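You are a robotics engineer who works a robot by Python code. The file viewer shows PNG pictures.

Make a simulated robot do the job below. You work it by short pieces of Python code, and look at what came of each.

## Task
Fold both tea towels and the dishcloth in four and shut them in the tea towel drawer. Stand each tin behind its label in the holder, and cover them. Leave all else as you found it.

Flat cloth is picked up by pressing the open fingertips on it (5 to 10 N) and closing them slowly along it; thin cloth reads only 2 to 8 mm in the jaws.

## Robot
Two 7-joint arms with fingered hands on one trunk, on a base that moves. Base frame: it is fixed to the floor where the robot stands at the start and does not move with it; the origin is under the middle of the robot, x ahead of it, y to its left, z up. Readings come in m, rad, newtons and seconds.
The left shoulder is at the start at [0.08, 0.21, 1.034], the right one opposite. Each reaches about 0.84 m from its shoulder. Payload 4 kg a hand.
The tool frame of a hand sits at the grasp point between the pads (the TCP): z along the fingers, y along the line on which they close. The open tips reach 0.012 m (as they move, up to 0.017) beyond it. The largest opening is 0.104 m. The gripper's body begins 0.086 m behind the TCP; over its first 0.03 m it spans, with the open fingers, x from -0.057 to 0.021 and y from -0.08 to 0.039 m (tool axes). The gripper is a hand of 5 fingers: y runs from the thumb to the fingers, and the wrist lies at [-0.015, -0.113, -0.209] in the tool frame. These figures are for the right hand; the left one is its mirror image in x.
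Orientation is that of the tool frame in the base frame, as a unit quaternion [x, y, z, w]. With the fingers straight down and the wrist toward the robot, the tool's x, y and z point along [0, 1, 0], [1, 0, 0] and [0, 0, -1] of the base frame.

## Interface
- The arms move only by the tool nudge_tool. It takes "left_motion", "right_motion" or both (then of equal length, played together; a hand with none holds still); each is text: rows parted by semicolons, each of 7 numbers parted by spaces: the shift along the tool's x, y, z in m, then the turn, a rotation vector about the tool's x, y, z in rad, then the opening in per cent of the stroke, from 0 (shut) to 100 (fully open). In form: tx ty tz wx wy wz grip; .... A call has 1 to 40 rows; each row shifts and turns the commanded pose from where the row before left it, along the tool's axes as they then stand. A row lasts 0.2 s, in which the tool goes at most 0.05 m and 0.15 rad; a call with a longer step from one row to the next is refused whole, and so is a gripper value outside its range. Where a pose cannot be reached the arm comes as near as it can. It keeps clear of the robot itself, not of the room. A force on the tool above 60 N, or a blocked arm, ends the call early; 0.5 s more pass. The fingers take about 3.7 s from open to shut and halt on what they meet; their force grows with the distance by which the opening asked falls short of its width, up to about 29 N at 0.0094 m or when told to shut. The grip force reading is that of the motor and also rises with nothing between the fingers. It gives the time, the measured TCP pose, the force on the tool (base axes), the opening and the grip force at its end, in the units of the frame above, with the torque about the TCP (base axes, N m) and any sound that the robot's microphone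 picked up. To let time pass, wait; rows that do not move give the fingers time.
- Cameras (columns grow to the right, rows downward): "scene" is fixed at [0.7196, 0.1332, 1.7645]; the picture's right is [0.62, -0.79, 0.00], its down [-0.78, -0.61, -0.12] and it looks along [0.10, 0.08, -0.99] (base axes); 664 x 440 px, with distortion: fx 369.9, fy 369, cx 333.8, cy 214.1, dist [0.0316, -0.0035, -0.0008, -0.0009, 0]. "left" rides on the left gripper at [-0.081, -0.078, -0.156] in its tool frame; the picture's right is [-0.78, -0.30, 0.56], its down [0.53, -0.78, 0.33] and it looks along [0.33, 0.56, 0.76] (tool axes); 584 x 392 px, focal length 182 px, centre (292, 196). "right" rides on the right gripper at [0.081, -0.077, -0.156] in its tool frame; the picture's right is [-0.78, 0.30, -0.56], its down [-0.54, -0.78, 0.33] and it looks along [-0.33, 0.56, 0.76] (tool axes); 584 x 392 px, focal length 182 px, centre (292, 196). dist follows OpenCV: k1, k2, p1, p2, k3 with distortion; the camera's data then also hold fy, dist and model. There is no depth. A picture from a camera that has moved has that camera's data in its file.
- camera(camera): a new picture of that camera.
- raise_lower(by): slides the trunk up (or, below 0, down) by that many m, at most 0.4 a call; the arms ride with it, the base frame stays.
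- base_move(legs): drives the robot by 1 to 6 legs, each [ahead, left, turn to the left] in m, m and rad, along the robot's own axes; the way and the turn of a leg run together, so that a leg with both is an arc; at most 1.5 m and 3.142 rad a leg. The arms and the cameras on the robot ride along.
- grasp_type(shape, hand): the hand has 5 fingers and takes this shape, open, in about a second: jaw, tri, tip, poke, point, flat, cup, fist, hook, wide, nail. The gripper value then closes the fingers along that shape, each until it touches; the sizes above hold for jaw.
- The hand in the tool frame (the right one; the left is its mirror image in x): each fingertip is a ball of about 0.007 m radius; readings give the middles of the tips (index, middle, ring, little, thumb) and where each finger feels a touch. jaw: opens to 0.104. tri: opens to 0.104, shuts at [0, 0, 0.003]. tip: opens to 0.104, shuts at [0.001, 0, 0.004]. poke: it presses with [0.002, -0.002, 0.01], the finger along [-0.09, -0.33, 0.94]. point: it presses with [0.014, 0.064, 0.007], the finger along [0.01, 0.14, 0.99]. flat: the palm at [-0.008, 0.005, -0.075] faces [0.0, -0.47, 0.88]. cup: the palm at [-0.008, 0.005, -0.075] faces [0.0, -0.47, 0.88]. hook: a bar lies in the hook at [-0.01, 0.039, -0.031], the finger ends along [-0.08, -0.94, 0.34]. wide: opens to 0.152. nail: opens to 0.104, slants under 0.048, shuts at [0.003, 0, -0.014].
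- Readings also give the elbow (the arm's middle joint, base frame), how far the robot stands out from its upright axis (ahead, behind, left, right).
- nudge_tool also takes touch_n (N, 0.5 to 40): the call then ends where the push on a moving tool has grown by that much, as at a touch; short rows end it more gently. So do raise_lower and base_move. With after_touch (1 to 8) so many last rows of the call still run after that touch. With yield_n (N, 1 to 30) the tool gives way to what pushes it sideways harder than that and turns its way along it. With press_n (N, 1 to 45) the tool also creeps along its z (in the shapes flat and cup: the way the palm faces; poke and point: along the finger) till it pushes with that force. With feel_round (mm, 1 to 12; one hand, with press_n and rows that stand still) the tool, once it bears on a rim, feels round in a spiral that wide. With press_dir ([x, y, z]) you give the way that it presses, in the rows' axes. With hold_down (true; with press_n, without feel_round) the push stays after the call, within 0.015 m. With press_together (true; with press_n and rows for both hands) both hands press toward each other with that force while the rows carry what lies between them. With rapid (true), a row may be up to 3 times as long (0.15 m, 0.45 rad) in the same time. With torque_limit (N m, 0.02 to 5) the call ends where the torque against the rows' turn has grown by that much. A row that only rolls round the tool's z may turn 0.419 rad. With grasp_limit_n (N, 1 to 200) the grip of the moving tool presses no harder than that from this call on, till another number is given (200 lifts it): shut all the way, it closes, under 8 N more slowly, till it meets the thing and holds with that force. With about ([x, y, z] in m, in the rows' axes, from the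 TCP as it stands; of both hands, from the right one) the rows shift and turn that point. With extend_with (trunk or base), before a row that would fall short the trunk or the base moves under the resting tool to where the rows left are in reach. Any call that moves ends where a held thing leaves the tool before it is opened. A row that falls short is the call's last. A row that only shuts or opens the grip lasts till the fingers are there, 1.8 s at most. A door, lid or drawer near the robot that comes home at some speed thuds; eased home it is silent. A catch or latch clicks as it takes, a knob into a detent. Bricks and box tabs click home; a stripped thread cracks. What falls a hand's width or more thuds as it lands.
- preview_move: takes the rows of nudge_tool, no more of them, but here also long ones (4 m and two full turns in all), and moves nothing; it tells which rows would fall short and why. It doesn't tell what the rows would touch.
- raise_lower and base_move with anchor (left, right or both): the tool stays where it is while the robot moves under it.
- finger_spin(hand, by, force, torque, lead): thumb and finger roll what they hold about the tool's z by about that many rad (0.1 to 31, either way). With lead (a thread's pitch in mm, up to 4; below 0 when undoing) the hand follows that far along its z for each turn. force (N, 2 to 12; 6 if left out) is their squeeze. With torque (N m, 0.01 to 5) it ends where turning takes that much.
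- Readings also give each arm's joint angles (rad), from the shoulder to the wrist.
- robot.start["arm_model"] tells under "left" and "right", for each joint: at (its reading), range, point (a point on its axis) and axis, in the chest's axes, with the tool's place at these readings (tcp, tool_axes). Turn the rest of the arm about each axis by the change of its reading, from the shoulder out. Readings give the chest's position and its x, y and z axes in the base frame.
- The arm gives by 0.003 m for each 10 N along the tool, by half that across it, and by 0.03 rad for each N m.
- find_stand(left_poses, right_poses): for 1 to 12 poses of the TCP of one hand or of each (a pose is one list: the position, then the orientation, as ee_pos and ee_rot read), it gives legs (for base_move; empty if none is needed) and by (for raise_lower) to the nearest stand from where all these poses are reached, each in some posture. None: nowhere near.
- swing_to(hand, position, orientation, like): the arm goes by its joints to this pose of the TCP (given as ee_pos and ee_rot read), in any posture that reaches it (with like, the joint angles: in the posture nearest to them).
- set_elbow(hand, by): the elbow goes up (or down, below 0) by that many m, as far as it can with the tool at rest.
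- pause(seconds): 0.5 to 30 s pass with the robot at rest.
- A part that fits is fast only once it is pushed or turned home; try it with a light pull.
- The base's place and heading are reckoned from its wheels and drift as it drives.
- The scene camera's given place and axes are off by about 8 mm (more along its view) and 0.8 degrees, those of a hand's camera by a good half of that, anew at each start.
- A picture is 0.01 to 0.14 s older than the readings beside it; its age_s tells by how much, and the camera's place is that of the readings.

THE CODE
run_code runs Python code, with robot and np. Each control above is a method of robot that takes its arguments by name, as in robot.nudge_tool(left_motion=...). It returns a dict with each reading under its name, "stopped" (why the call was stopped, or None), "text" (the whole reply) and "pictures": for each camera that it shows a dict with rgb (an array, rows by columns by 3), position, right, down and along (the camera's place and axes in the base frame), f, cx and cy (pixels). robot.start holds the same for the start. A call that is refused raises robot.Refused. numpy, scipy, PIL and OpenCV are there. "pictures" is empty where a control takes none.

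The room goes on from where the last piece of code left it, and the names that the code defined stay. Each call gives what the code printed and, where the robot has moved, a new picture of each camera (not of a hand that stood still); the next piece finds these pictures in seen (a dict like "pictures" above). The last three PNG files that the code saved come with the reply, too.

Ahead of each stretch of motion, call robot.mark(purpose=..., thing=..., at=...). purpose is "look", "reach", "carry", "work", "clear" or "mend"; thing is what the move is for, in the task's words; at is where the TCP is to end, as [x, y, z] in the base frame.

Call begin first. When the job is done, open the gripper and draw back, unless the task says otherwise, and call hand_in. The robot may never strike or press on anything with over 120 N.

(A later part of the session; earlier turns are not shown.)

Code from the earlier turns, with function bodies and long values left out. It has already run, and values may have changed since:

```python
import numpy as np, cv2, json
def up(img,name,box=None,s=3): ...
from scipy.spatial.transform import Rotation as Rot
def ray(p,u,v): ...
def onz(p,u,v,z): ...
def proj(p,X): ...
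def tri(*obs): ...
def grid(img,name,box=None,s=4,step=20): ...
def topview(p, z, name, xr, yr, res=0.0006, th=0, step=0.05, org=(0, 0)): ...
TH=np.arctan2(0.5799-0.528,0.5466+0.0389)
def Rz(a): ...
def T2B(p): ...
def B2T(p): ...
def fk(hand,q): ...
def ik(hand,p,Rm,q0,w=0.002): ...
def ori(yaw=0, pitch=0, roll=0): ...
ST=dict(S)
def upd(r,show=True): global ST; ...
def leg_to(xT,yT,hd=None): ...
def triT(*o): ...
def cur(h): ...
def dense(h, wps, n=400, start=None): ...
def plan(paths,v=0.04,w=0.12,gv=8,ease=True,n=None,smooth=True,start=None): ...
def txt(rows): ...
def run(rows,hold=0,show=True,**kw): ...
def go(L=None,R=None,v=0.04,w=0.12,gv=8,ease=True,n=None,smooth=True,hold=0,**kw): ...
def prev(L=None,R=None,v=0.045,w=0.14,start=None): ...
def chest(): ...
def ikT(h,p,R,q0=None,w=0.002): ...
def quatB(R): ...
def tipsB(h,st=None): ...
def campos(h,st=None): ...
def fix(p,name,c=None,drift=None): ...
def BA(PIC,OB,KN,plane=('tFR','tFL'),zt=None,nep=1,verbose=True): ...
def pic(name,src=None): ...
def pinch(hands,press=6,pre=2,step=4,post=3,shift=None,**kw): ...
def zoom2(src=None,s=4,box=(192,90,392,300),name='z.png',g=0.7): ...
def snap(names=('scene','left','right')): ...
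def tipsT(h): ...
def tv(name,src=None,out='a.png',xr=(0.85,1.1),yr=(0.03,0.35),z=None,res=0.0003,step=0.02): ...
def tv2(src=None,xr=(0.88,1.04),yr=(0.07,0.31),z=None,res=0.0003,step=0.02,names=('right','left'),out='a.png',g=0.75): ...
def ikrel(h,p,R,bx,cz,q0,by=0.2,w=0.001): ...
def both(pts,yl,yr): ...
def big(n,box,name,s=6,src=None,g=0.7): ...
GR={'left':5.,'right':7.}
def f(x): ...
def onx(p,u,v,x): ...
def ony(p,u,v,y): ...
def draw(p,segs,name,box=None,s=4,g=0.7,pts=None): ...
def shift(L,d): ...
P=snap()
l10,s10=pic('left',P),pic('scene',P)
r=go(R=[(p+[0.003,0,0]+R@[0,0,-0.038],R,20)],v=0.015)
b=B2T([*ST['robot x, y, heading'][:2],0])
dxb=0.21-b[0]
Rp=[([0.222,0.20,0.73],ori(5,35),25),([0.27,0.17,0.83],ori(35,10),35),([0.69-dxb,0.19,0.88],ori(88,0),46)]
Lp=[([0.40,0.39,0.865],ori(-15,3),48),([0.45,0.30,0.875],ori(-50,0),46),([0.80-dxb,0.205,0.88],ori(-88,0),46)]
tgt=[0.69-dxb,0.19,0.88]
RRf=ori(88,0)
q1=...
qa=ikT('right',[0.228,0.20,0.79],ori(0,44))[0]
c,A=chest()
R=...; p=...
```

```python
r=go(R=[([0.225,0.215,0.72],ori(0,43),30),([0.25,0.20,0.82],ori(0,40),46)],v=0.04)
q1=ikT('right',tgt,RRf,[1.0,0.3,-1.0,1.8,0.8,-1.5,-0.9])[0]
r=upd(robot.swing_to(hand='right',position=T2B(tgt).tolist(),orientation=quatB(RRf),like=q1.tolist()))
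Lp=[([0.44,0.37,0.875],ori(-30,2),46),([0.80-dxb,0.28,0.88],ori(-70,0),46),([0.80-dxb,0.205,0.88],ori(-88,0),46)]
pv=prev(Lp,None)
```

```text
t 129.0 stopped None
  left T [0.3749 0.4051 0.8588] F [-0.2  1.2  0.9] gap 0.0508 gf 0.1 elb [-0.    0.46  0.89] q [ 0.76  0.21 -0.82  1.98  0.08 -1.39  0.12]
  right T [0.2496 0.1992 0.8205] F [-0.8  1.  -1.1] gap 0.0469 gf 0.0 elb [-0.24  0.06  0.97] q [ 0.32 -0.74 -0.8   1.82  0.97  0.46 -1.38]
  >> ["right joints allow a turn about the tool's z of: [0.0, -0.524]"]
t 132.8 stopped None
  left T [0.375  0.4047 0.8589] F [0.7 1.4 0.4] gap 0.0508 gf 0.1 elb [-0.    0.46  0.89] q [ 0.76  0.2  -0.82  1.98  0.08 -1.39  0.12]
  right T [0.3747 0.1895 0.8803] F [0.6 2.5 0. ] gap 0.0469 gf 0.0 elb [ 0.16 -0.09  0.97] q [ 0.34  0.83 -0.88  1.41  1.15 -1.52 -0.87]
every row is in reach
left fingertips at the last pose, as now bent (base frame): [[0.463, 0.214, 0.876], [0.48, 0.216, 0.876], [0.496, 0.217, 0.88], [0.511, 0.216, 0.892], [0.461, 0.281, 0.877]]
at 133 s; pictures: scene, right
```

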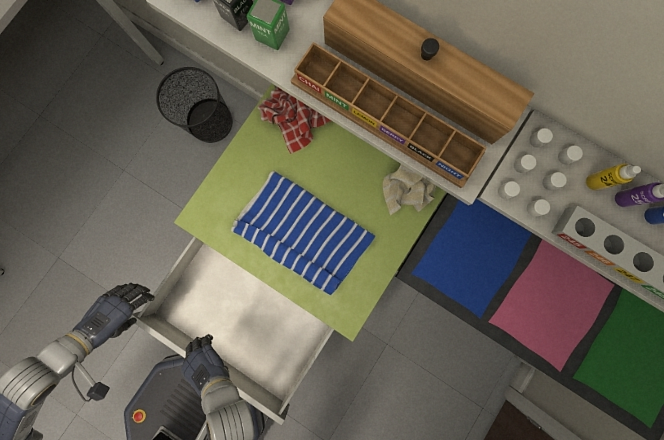

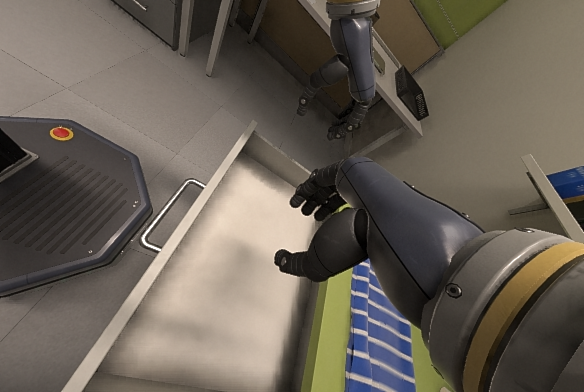

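```python
r=go(L=Lp,v=0.04)
r=upd(robot.base_move(legs=[leg_to(0.205,0.20,TH)]))
r=upd(robot.raise_lower(by=-0.075))
def baseT():
    x,y,h=ST['robot x, y, heading'];return B2T([x,y,0])[:2],np.degrees(h-TH)
print(baseT())
P=snap();tv2(P,xr=(0.55,0.90),yr=(-0.03,0.43),res=0.00055,step=0.05,names=('right','left'))
```

```text
t 136.4 stopped None
  left T [0.4844 0.2044 0.8798] F [0.1 1.1 0.4] gap 0.0477 gf 0.1 elb [0.23 0.45 1.03] q [ 0.1   1.08 -0.74  0.81  1.22 -1.42 -1.09]
  right T [0.3752 0.1898 0.8803] F [-0.6  2.7  1.1] gap 0.0469 gf 0.0 elb [ 0.16 -0.09  0.97] q [ 0.34  0.82 -0.87  1.41  1.16 -1.52 -0.86]
  >> ["left joints allow a turn about the tool's z of: [0.524, -1.745]"]
t 139.3 stopped None
  left T [0.7985 0.2021 0.8791] F [-0.7 -1.8  1.1] gap 0.0477 gf 0.0 elb [0.54 0.45 1.03] q [ 0.09  1.09 -0.74  0.81  1.22 -1.42 -1.1 ]
  right T [0.6897 0.1859 0.8797] F [-0.8  0.5  1.7] gap 0.0469 gf 0.1 elb [ 0.48 -0.09  0.97] q [ 0.34  0.83 -0.87  1.4   1.16 -1.52 -0.87]
t 140.8 stopped None
  left T [0.7976 0.2026 0.8053] F [-2.4  0.3 -0.7] gap 0.0477 gf 0.2 elb [0.54 0.45 0.96] q [ 0.1   1.09 -0.74  0.81  1.23 -1.42 -1.1 ]
  right T [0.6888 0.1859 0.8063] F [0.1 2.3 0.1] gap 0.0469 gf 0.2 elb [ 0.48 -0.09  0.9 ] q [ 0.34  0.83 -0.87  1.41  1.16 -1.52 -0.86]
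(array([0.2025, 0.1992]), np.float64(-0.31003363936131995))
at 141 s; pictures: scene, right, left, a.png
```

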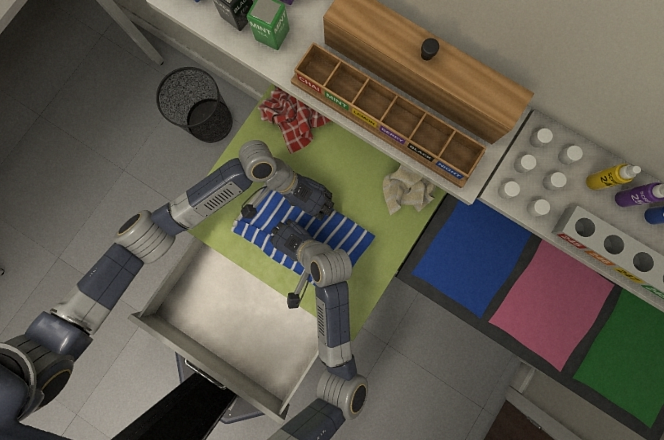

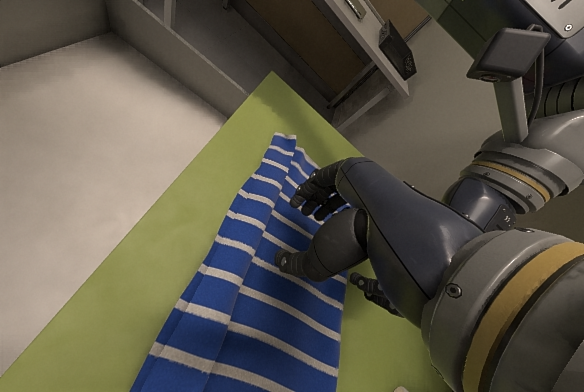

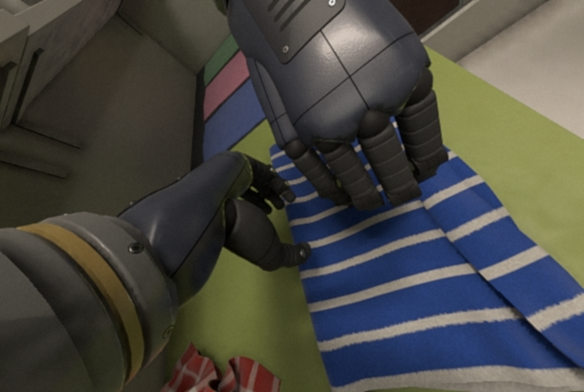

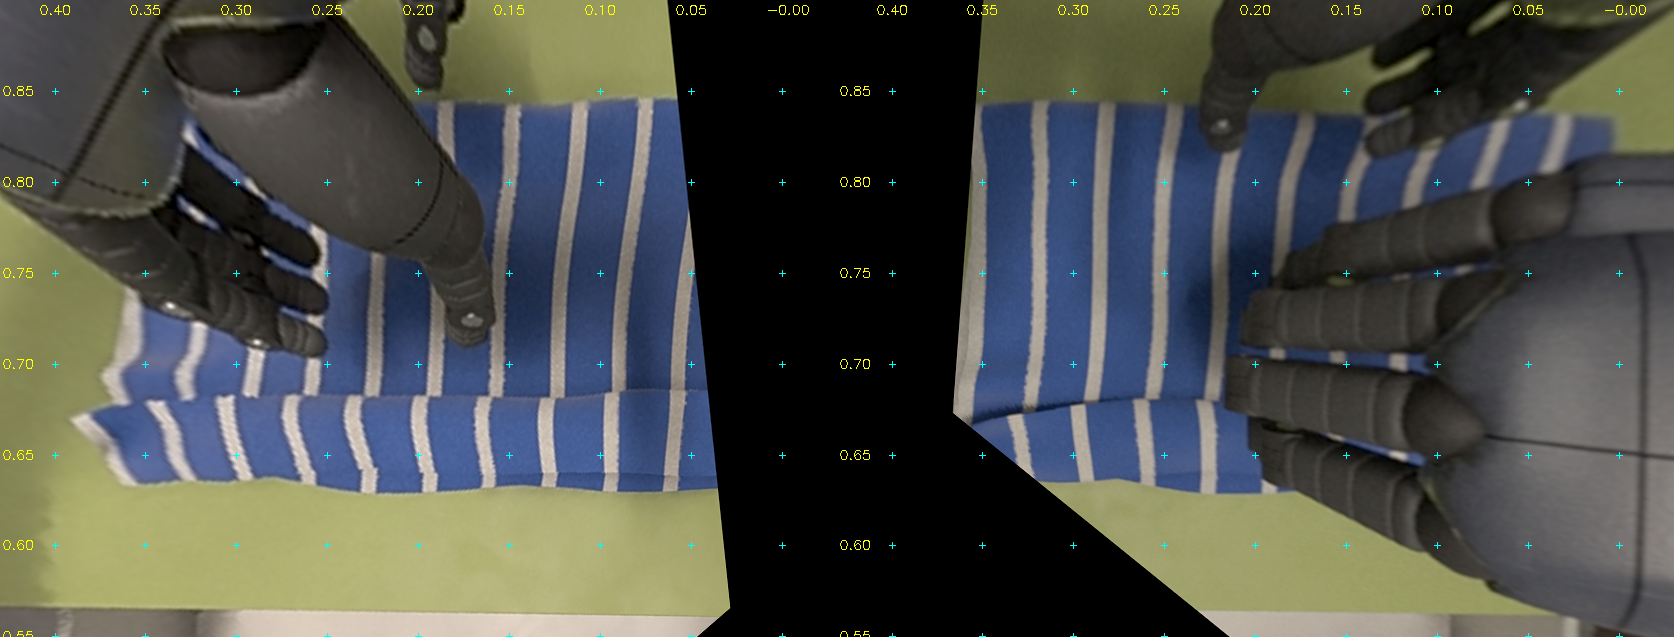

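```python
RLf,RRf=ori(-90,2),ori(90,2)
r=go(L=[([0.795,0.191,0.78],RLf),([0.795,0.190,0.7555],RLf)],R=[([0.70,0.194,0.78],RRf),([0.70,0.195,0.7555],RRf)],v=0.014)
def pinch(hands,press=8,pre=3,step=4.3,post=3,lim=12):
    for it in range(4):
        n=max(1,int(np.ceil(max(GR[h] for h in hands)/step)));rows={}
        for h in hands:
            g=list(np.linspace(GR[h],0,n+1)[1:]);g=[x if x>9 else 0 for x in g]
            rows[h]=[np.r_[np.zeros(6),GR[h]]]*pre+[np.r_[np.zeros(6),x] for x in g]+[np.zeros(7)]*post
        r=run(rows,press_n=press,grasp_limit_n=lim)
        for h in hands: print('   ',h,r[h+'_fingertips'][0],r[h+'_fingertips'][1],r[h+'_fingertips'][4],r.get(h+'_touch'))
        if not r['stopped']: break
        for h in hands: GR[h]=max(0,round(r[h+'_finger_gap']/0.00104-1)) if r[h+'_finger_gap']>0.012 else 0
        if 'left the tool' not in r['stopped']: break
        P=snap(hands)
        break
    return r
r=pinch(['left','right'])
P=snap();zoom2(P,s=3.5,box=(170,100,410,320))
```

```text
t 142.4 stopped None
  left T [0.7952 0.1898 0.7549] F [ 0.1 -0.3  2.2] gap 0.0477 gf 0.1 elb [0.53 0.43 0.94] q [ 0.04  1.03 -0.72  0.69  1.24 -1.34 -1.26]
  right T [0.7002 0.1952 0.7545] F [-0.6  2.1  2.9] gap 0.0473 gf 0.0 elb [ 0.47 -0.08  0.88] q [ 0.3   0.76 -0.88  1.27  1.14 -1.41 -1.01]
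  >> ["left joints allow a turn about the tool's z of: [0.349, -1.745]", "right joints allow a turn about the tool's z of: [2.618, -1.396]"]
t 148.1 stopped None
  left T [0.7955 0.1887 0.751 ] F [-0.1  0.5  7.7] gap 0.0139 gf 12.2 elb [0.53 0.43 0.94] q [ 0.04  1.03 -0.72  0.66  1.25 -1.33 -1.28]
  right T [0.7007 0.1963 0.7512] F [-0.2  2.4  7.5] gap 0.0103 gf 11.9 elb [ 0.47 -0.08  0.88] q [ 0.3   0.76 -0.87  1.25  1.15 -1.4  -1.03]
  >> ["left joints allow a turn about the tool's z of: [0.349, -1.745]", "right joints allow a turn about the tool's z of: [2.793, -1.396]"]
    left [-0.0057, 0.012, 0.0028] [0.0114, 0.0121, 0.0021] [-0.0014, -0.0061, 0.0014] None
    right [0.0062, 0.0116, 0.004] [-0.0111, 0.0101, 0.0022] [0.0014, -0.0031, 0.0] None
at 148 s; pictures: scene, right, left, z.png
```

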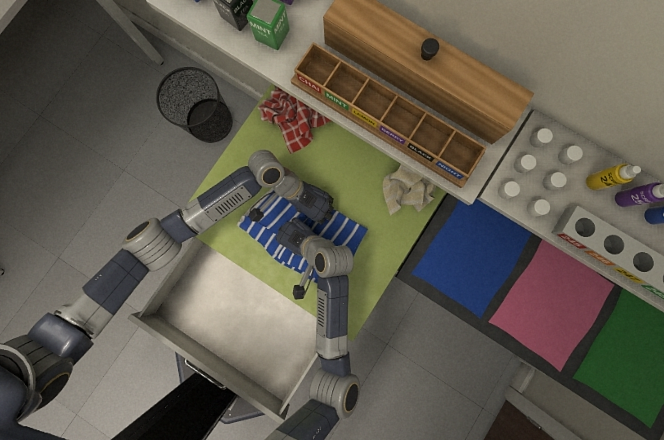

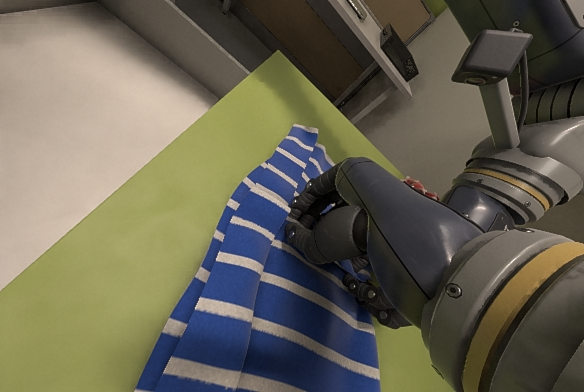

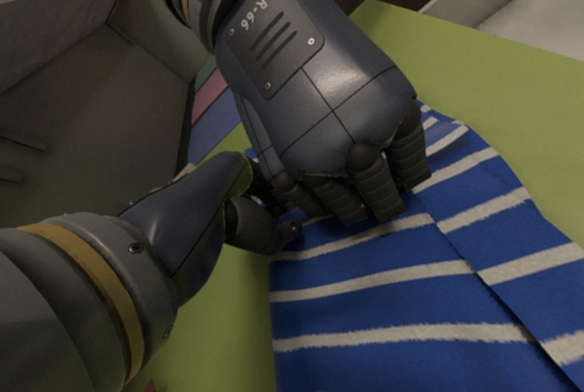

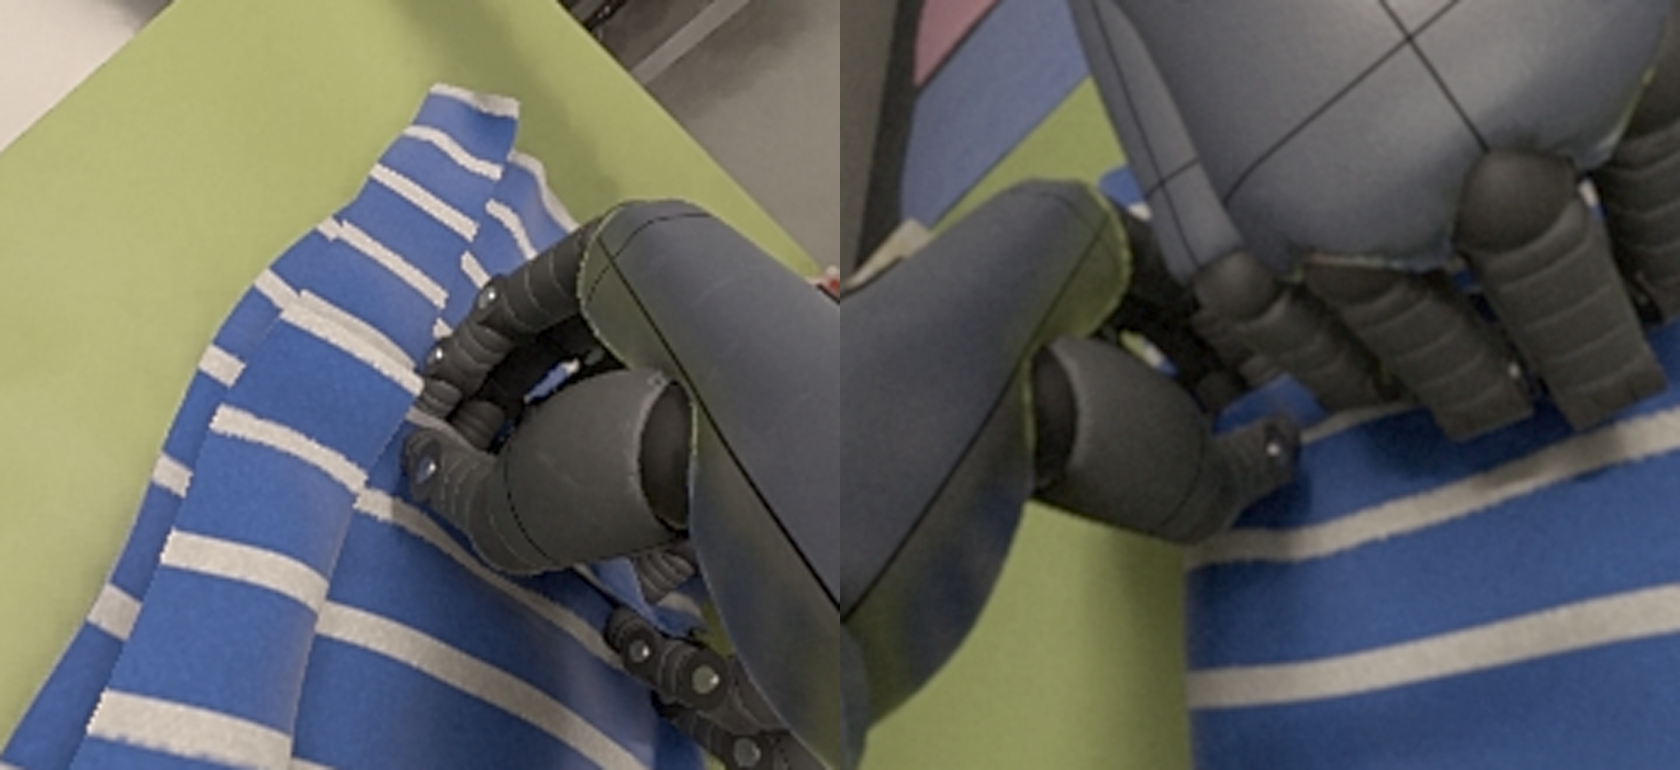

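```python
robot.mark(purpose='work',thing='blue tea towel',at=T2B([0.69,0.195,0.95]).tolist())
r=go(L=[([0.795,0.190,0.775],ori(-90,1)),([0.79,0.192,0.84],ori(-90,0))],R=[([0.70,0.195,0.775],ori(90,1)),([0.695,0.194,0.84],ori(90,0))],v=0.015)
```

```text
t 150.1 stopped None
  left T [0.7897 0.1922 0.8356] F [-0.5  0.7  0. ] gap 0.0133 gf 12.3 elb [0.55 0.44 0.96] q [ 0.07  1.12 -0.7   0.84  1.22 -1.5  -1.08]
  right T [0.6946 0.194  0.8357] F [ 1.1  2.2 -0.9] gap 0.0093 gf 11.6 elb [ 0.5  -0.09  0.91] q [ 0.27  0.9  -0.82  1.38  1.18 -1.58 -0.84]
  >> ["left joints allow a turn about the tool's z of: [0.524, -1.571]", "right joints allow a turn about the tool's z of: [2.094, -1.396]"]
at 150 s; pictures: scene, right, left
```

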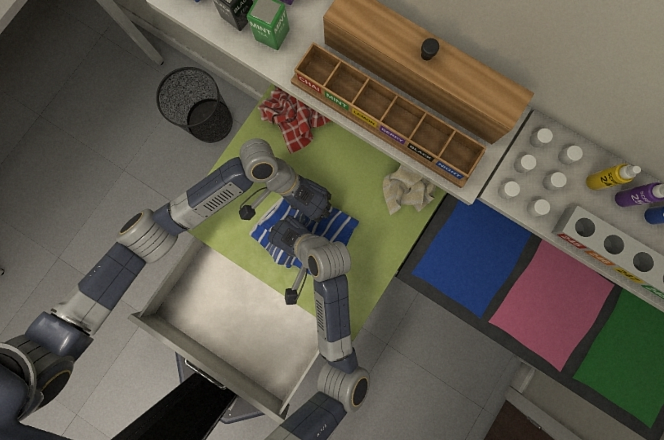

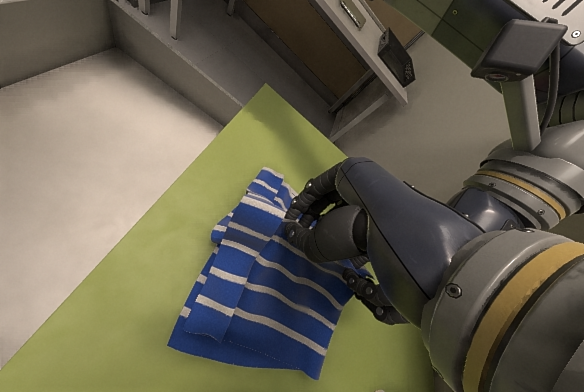

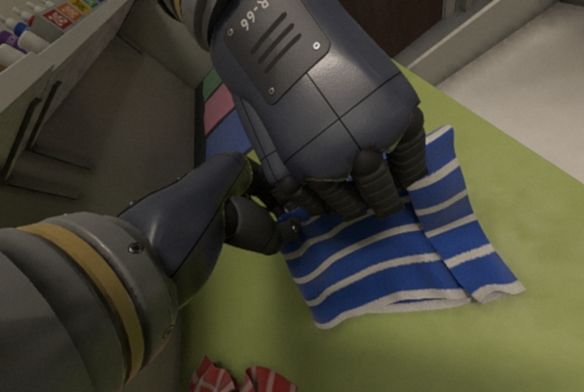

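```python
r=upd(robot.raise_lower(by=0.115))
P=snap();big('right',(100,130,400,392),'a.png',4,P);big('left',(240,100,540,362),'b.png',4,P)
```

```text
t 152.9 stopped None
  left T [0.7904 0.1924 0.9491] F [-0.6 -0.  -0.1] gap 0.0133 gf 11.7 elb [0.55 0.44 1.08] q [ 0.08  1.12 -0.72  0.84  1.23 -1.49 -1.08]
  right T [0.6949 0.1931 0.9493] F [-1.4  2.   0.5] gap 0.0093 gf 11.8 elb [ 0.5  -0.09  1.03] q [ 0.29  0.9  -0.84  1.38  1.19 -1.57 -0.83]
at 154 s; pictures: scene, right, left, a.png, b.png
```

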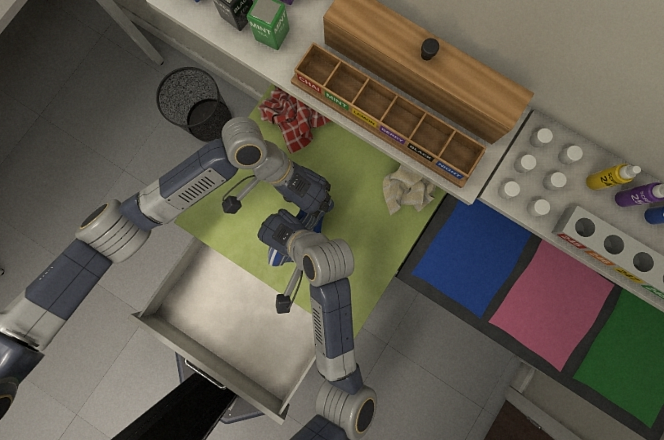

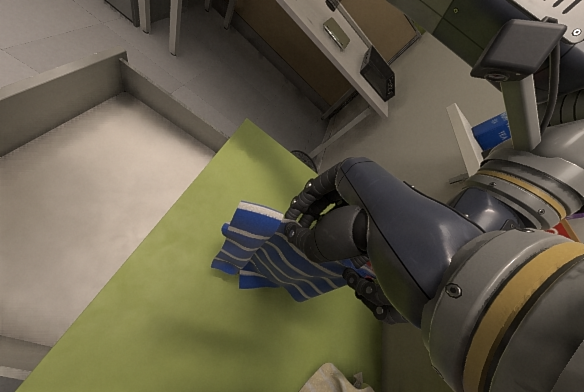

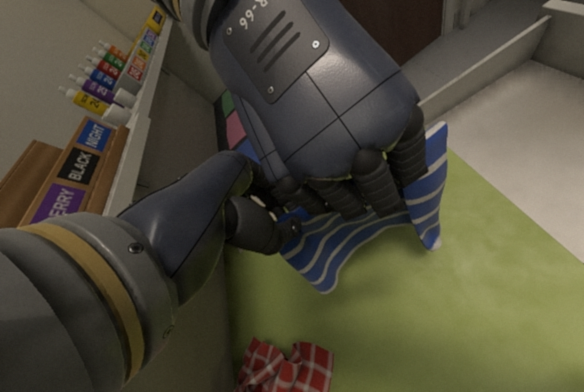

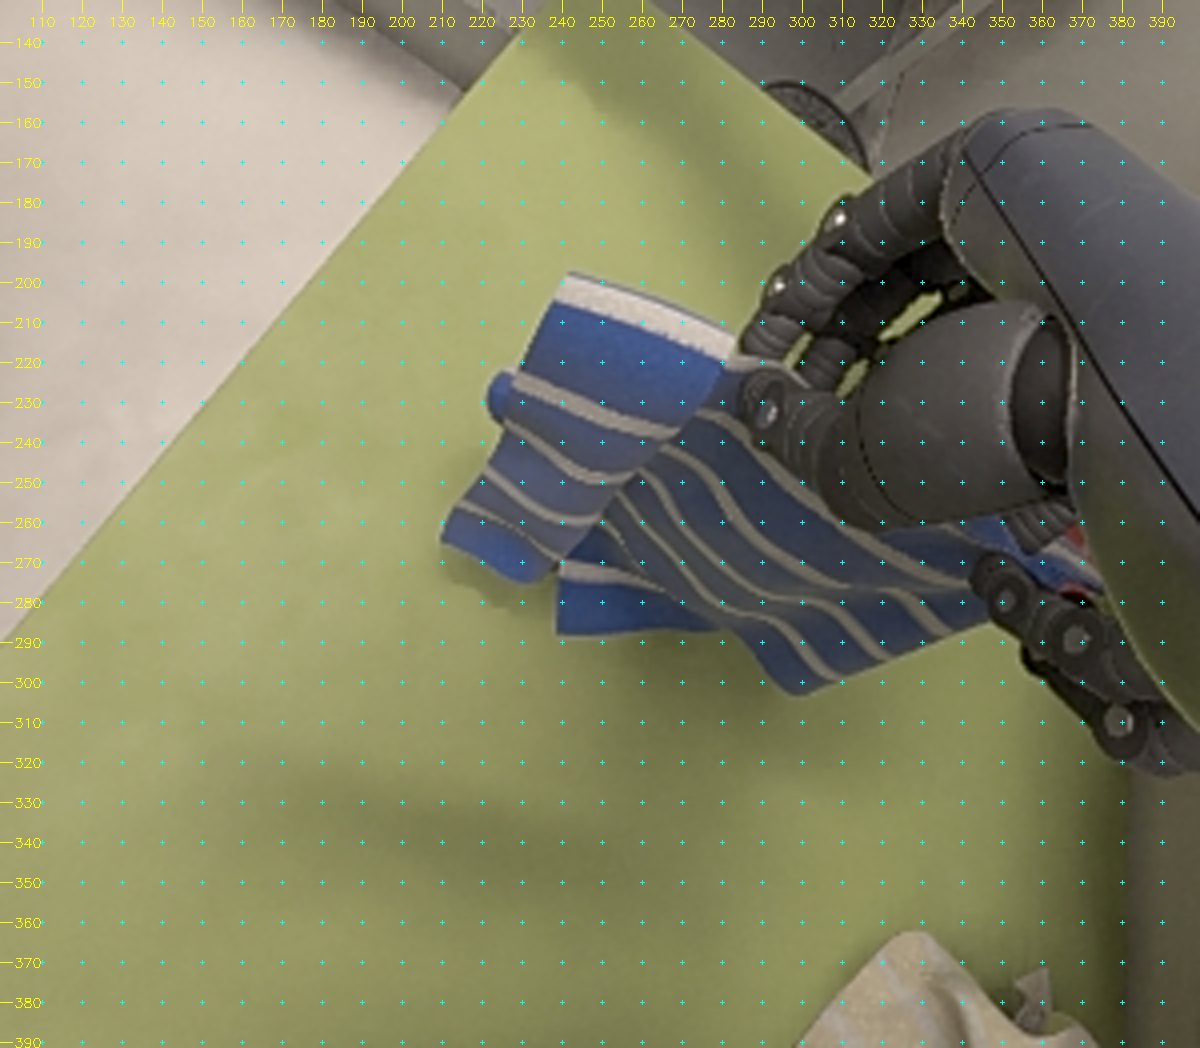

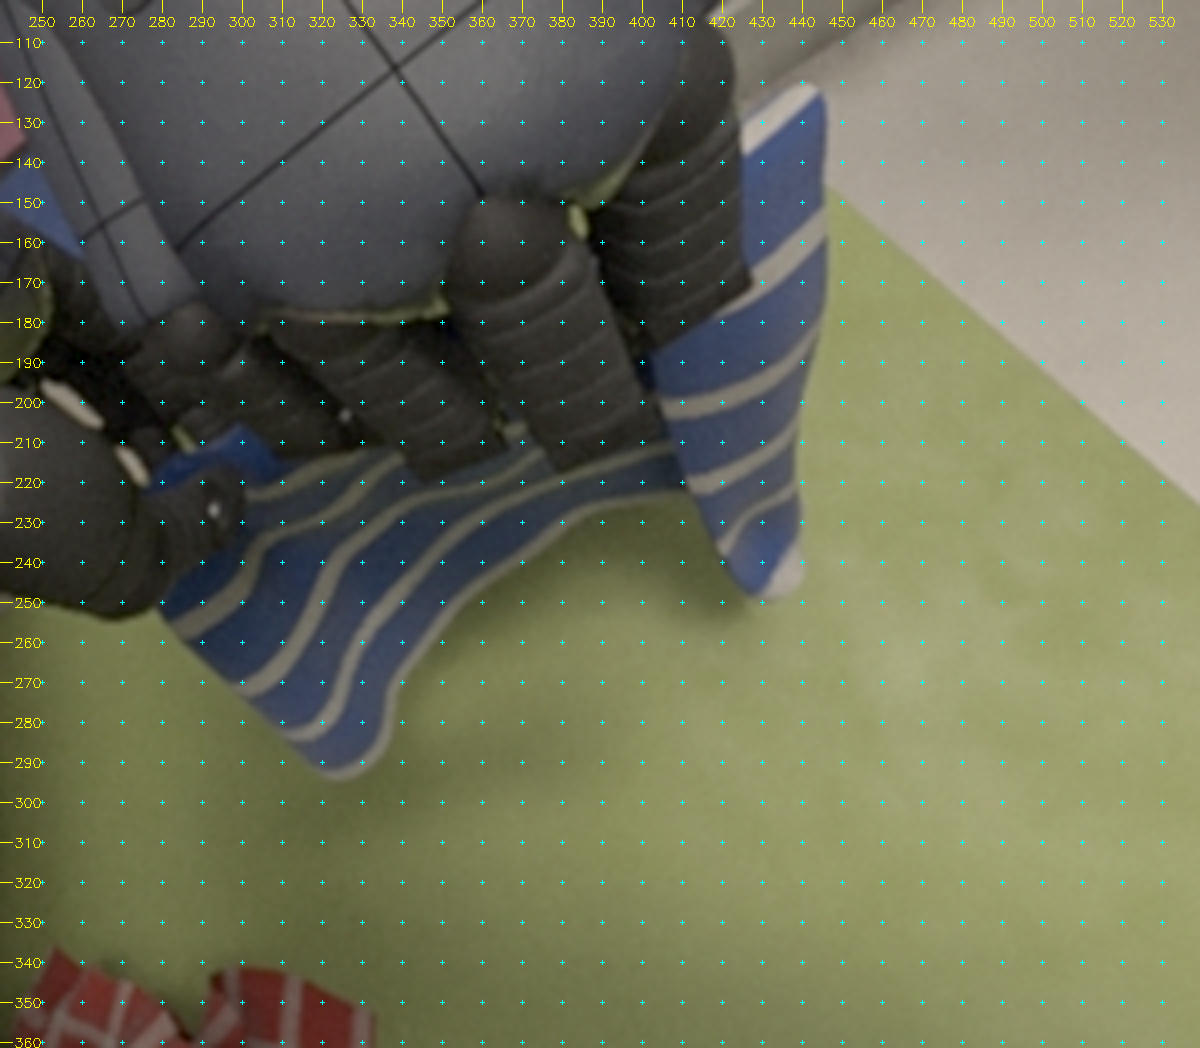

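```python
rr,ll,ss=pic('right',P),pic('left',P),pic('scene',P)
print('top ridge end',triT((rr,242,197.5),(ll,442,120)),ony(rr,242,197.5,0.195))
print('bottom ridge bump',ony(rr,223,225,0.195))
for z in(0.78,0.79,0.80):
    print(z,'R top corner',B2T(onz(rr,209.5,265,z)),'R bottom corner',B2T(onz(rr,238.5,288,z)),'R far',B2T(onz(rr,299,303,z)),'L far',B2T(onz(ll,323,294,z)),'L near',B2T(onz(ll,438,247,z)))
big('scene',(250,170,350,290),'a.png',10,P,g=0.55)
```

```text
top ridge end (array([0.6352, 0.1908, 0.9538]), [0.0023, 0.0023]) [0.634  0.195  0.9479]
bottom ridge bump [0.6432 0.195  0.8467]
0.78 R top corner [0.6638 0.1505 0.78  ] R bottom corner [0.7226 0.1368 0.78  ] R far [0.8454 0.1521 0.78  ] L far [0.8659 0.2551 0.78  ] L near [0.6766 0.2565 0.78  ]
0.79 R top corner [0.6622 0.1494 0.79  ] R bottom corner [0.7193 0.1361 0.79  ] R far [0.8383 0.151  0.79  ] L far [0.8612 0.2557 0.79  ] L near [0.6776 0.2571 0.79  ]
0.8 R top corner [0.6607 0.1483 0.8   ] R bottom corner [0.7159 0.1355 0.8   ] R far [0.8311 0.1499 0.8   ] L far [0.8564 0.2564 0.8   ] L near [0.6787 0.2577 0.8   ]
at 154 s; pictures: a.png
```

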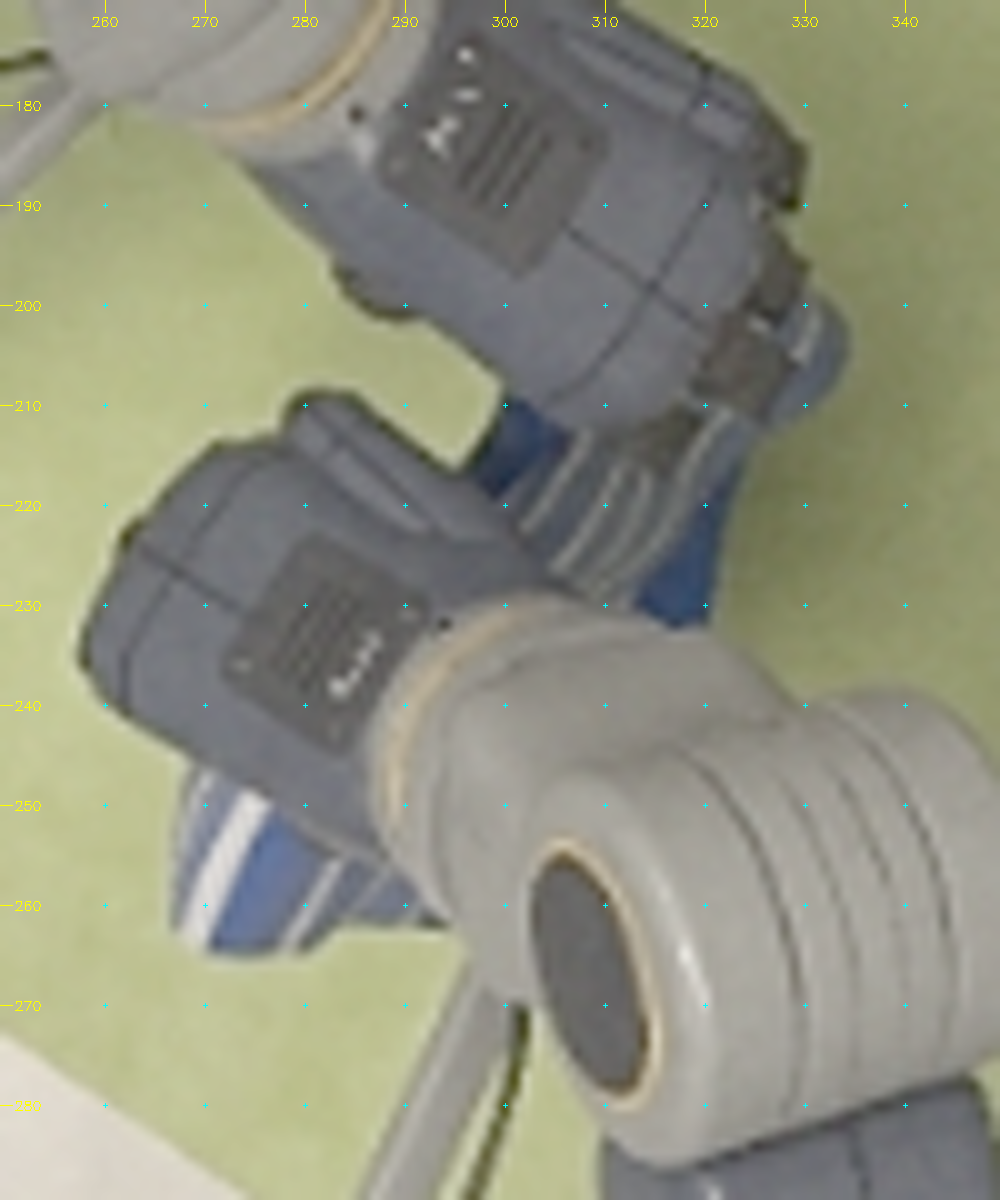

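```python
robot.mark(purpose='mend',thing='blue tea towel',at=T2B([0.70,0.195,0.875]).tolist())
def Ry(d): return Rot.from_rotvec([0,np.radians(d),0]).as_matrix()
Rp=[([0.709,0.194,0.898],Ry(-25)@ori(90))]
pv=prev(None,Rp)
r=go(R=Rp,v=0.012,w=0.07)
P=snap();big('right',(130,130,400,392),'a.png',4.5,P);big('left',(240,100,540,362),'b.png',4,P)
```

```text
every row is in reach
right fingertips at the last pose, as now bent (base frame): [[0.684, 0.267, 0.894], [0.699, 0.266, 0.902], [0.714, 0.266, 0.911], [0.722, 0.27, 0.928], [0.688, 0.254, 0.898]]
t 156.8 stopped None
  left T [0.7901 0.1924 0.9499] F [-0.3  0.  -1.5] gap 0.0133 gf 12.3 elb [0.55 0.44 1.08] q [ 0.08  1.13 -0.72  0.84  1.23 -1.49 -1.08]
  right T [0.7093 0.1943 0.8994] F [0.5 2.8 2.1] gap 0.0092 gf 12.3 elb [ 0.42 -0.09  0.97] q [ 0.45  0.6  -0.99  1.64  0.81 -1.24 -1.05]
  >> ["right joints allow a turn about the tool's z of: [3.491, -2.269]"]
at 157 s; pictures: scene, right, a.png, b.png
```

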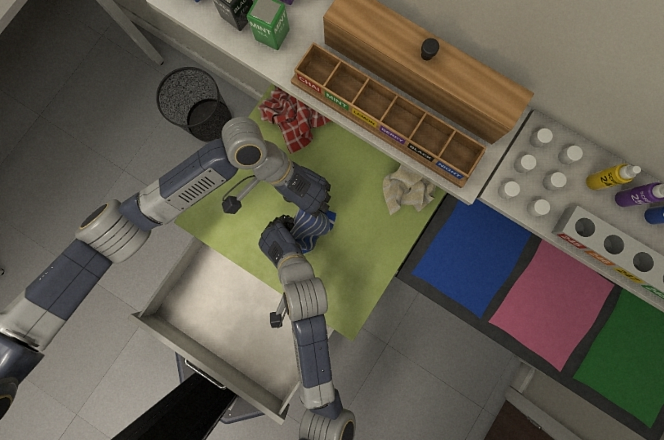

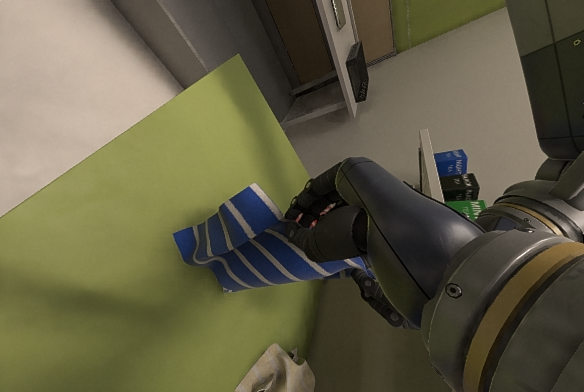

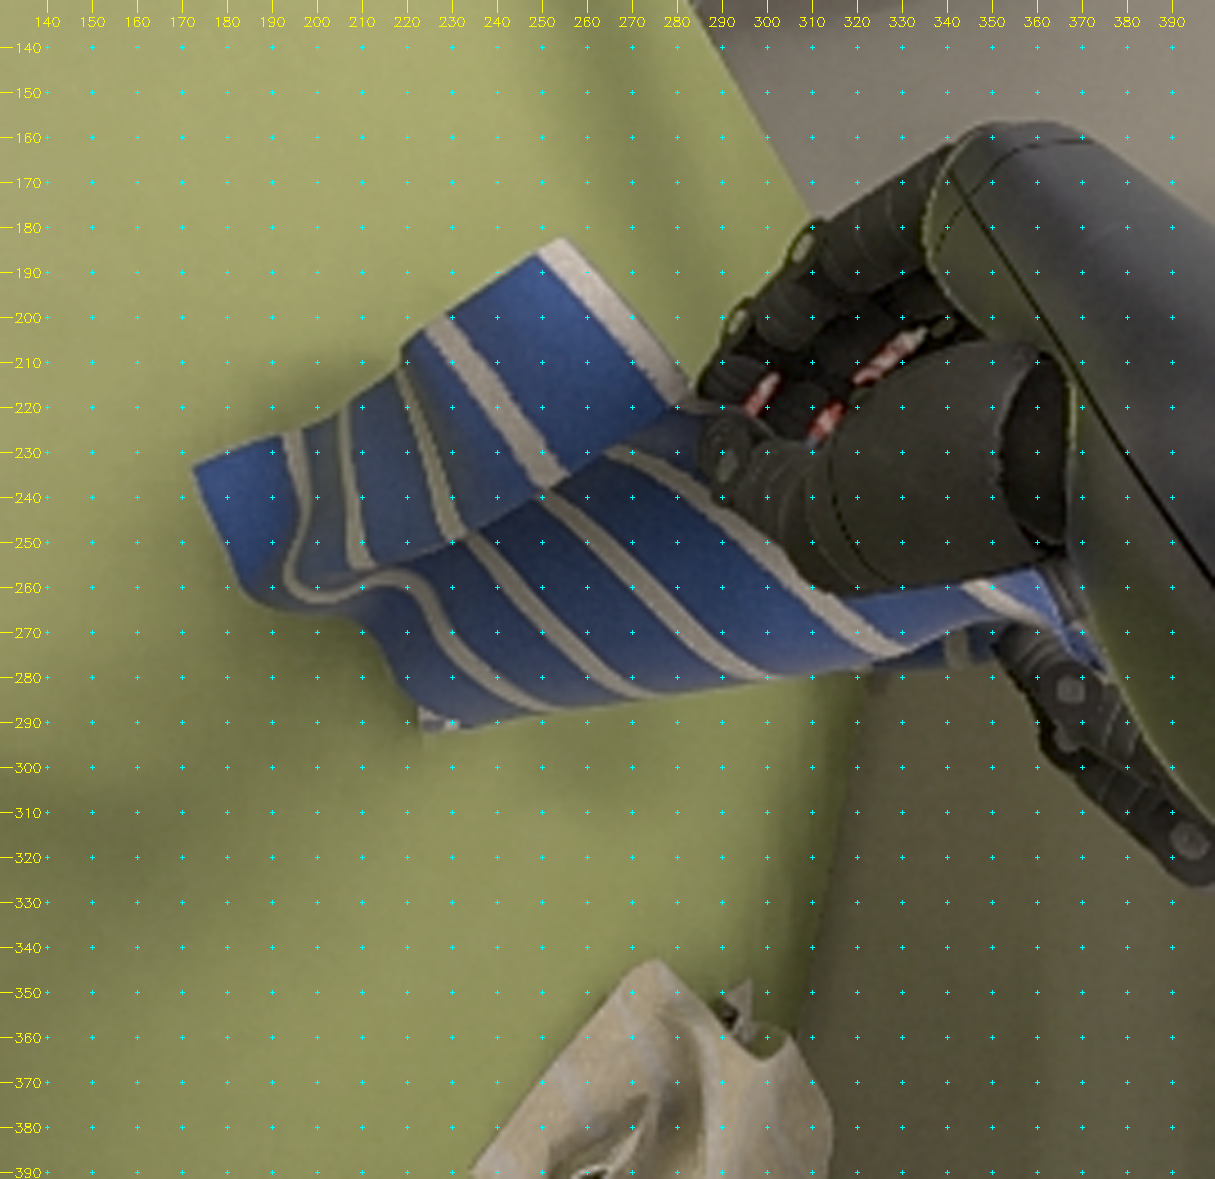

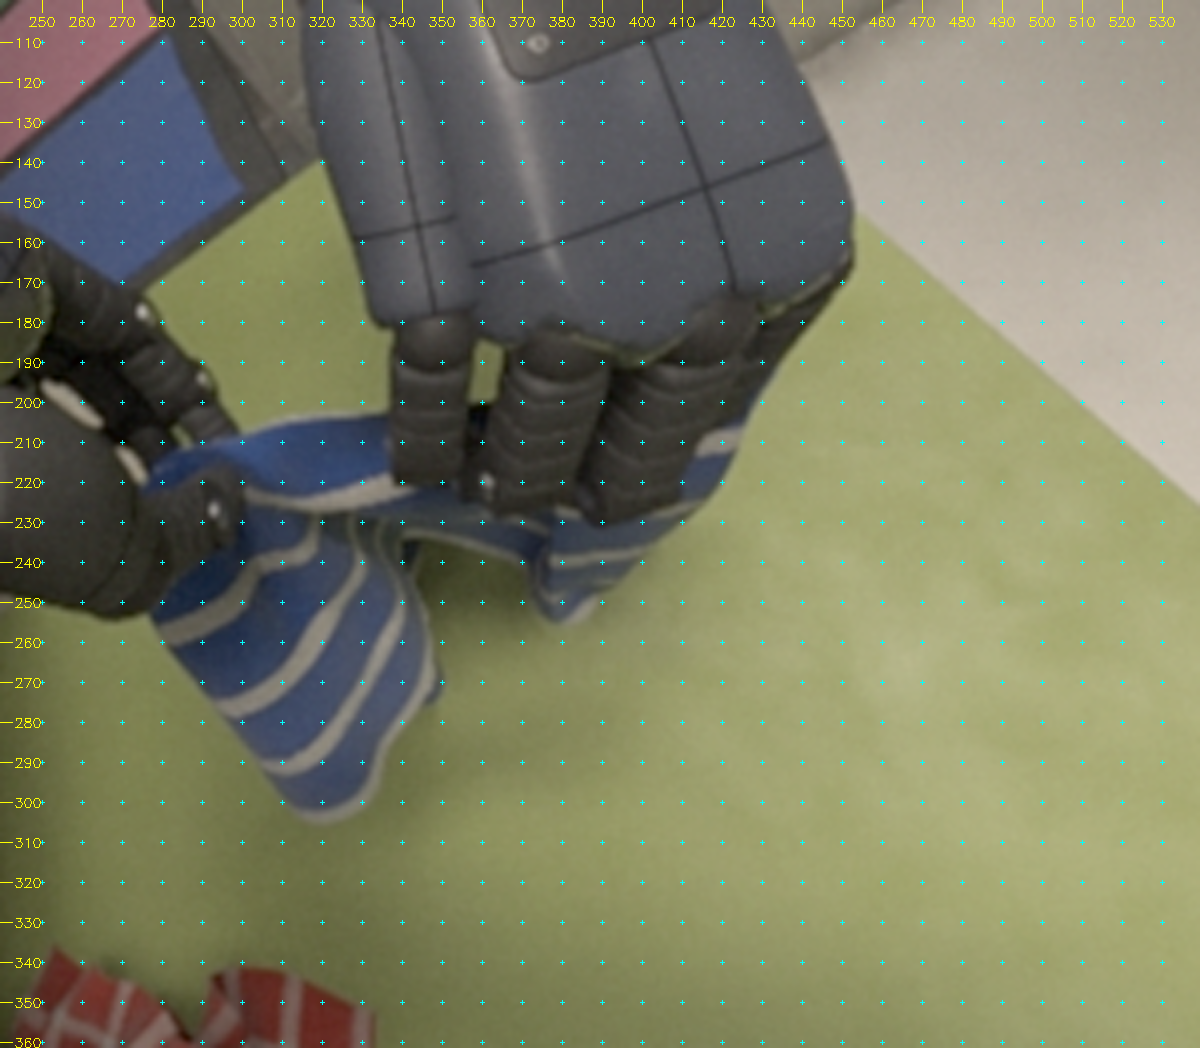

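```python
rr,ll,ss=pic('right',P),pic('left',P),pic('scene',P)
print(proj(rr,[T2B(x) for x in([0.643,0.195,0.847],[0.7226,0.137,0.78],[0.733,0.139,0.745])]))
print('top ridge end',ony(rr,254,183,0.195))
for z in(0.742,0.76,0.78): print(z,B2T(onz(rr,172,233,z)),B2T(onz(rr,225,291,z)),B2T(onz(ll,380,255,z)),B2T(onz(ll,320,305,z)),B2T(onz(ll,348,275,z)))
big('scene',(260,170,360,290),'a.png',10,P,g=0.55)
```

```text
[[215.8919 192.928 ]
 [206.0154 272.6374]
 [198.2429 270.055 ]]
top ridge end [0.6384 0.195  0.9022]
0.742 [0.6736 0.1646 0.742 ] [0.7971 0.1284 0.742 ] [0.7538 0.2312 0.742 ] [0.8981 0.2676 0.742 ] [0.8223 0.2398 0.742 ]
0.76 [0.6664 0.1613 0.76  ] [0.7815 0.1276 0.76  ] [0.7516 0.2334 0.76  ] [0.8888 0.268  0.76  ] [0.8167 0.2416 0.76  ]
0.78 [0.6585 0.1577 0.78  ] [0.7641 0.1267 0.78  ] [0.7492 0.2359 0.78  ] [0.8785 0.2685 0.78  ] [0.8106 0.2436 0.78  ]
at 157 s; pictures: a.png
```

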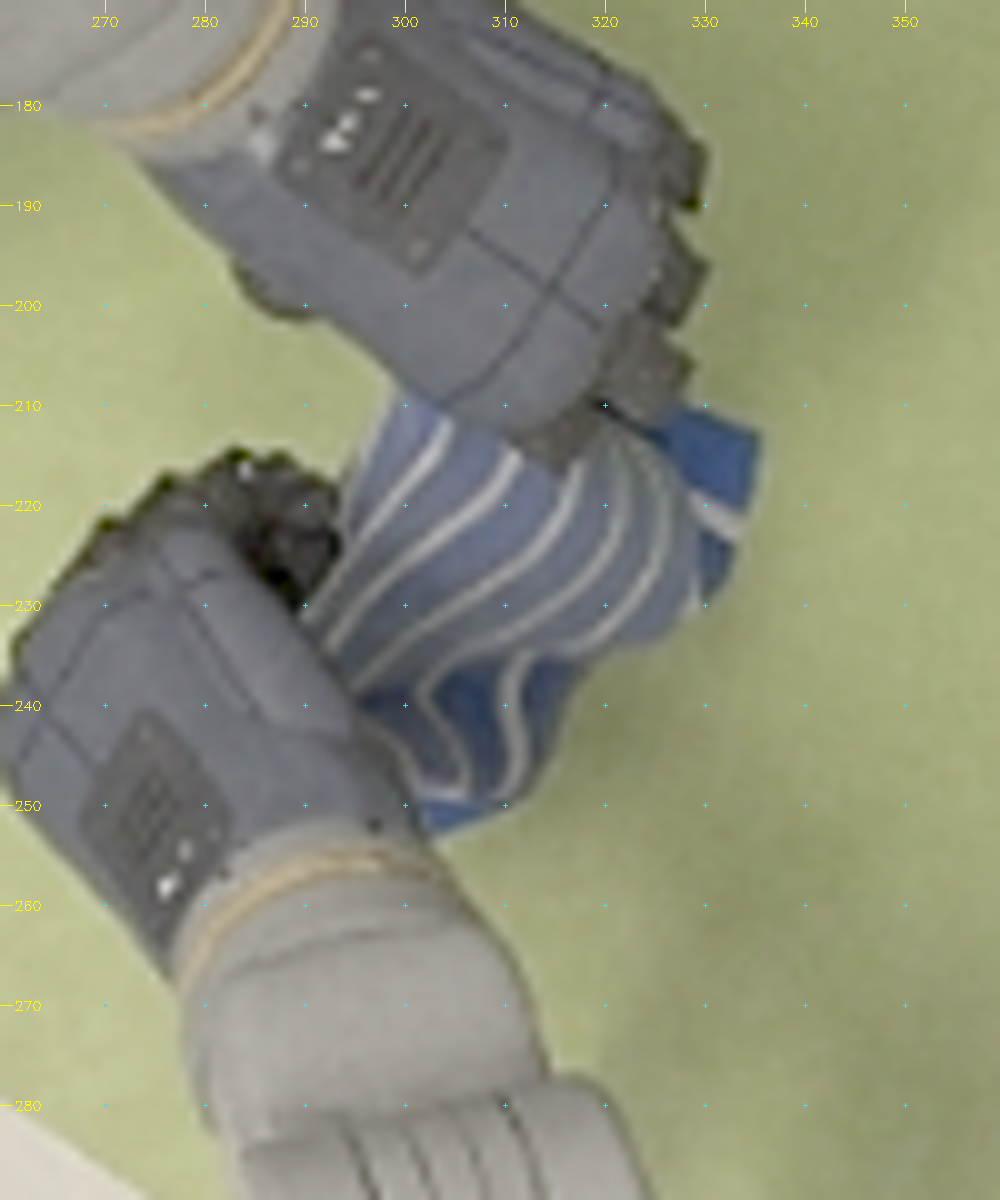

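```python
robot.mark(purpose='mend',thing='blue tea towel',at=T2B([0.65,0.2,0.84]).tolist())
GR['left']=12.
r=go(L=[([0.80,0.192,0.935],None,45),([0.80,0.23,0.975],ori(-80),45),([0.76,0.37,0.93],ori(-35),30)],R=[([0.705,0.194,0.895],Ry(-22)@ori(90)),([0.695,0.194,0.885],Ry(-15)@ori(90)),([0.66,0.195,0.86],ori(90))],v=0.025,gv=5.5)
P=snap();big('right',(100,100,400,392),'a.png',4,P);big('left',(260,60,584,340),'b.png',4,P)
```

```text
t 161.3 stopped None
  left T [0.7591 0.3701 0.9301] F [0.3 0.7 0. ] gap 0.0298 gf 0.0 elb [0.43 0.53 0.98] q [ 0.61  0.7  -0.74  1.57  0.73 -1.44 -0.3 ]
  right T [0.6598 0.1954 0.8595] F [0.2 1.  2.8] gap 0.0092 gf 12.0 elb [ 0.44 -0.09  0.98] q [ 0.36  0.65 -0.92  1.43  1.05 -1.45 -0.94]
  >> ["left joints allow a turn about the tool's z of: [2.094, -1.745]", "right joints allow a turn about the tool's z of: [2.443, -2.269]"]
at 161 s; pictures: scene, right, left, a.png, b.png
```

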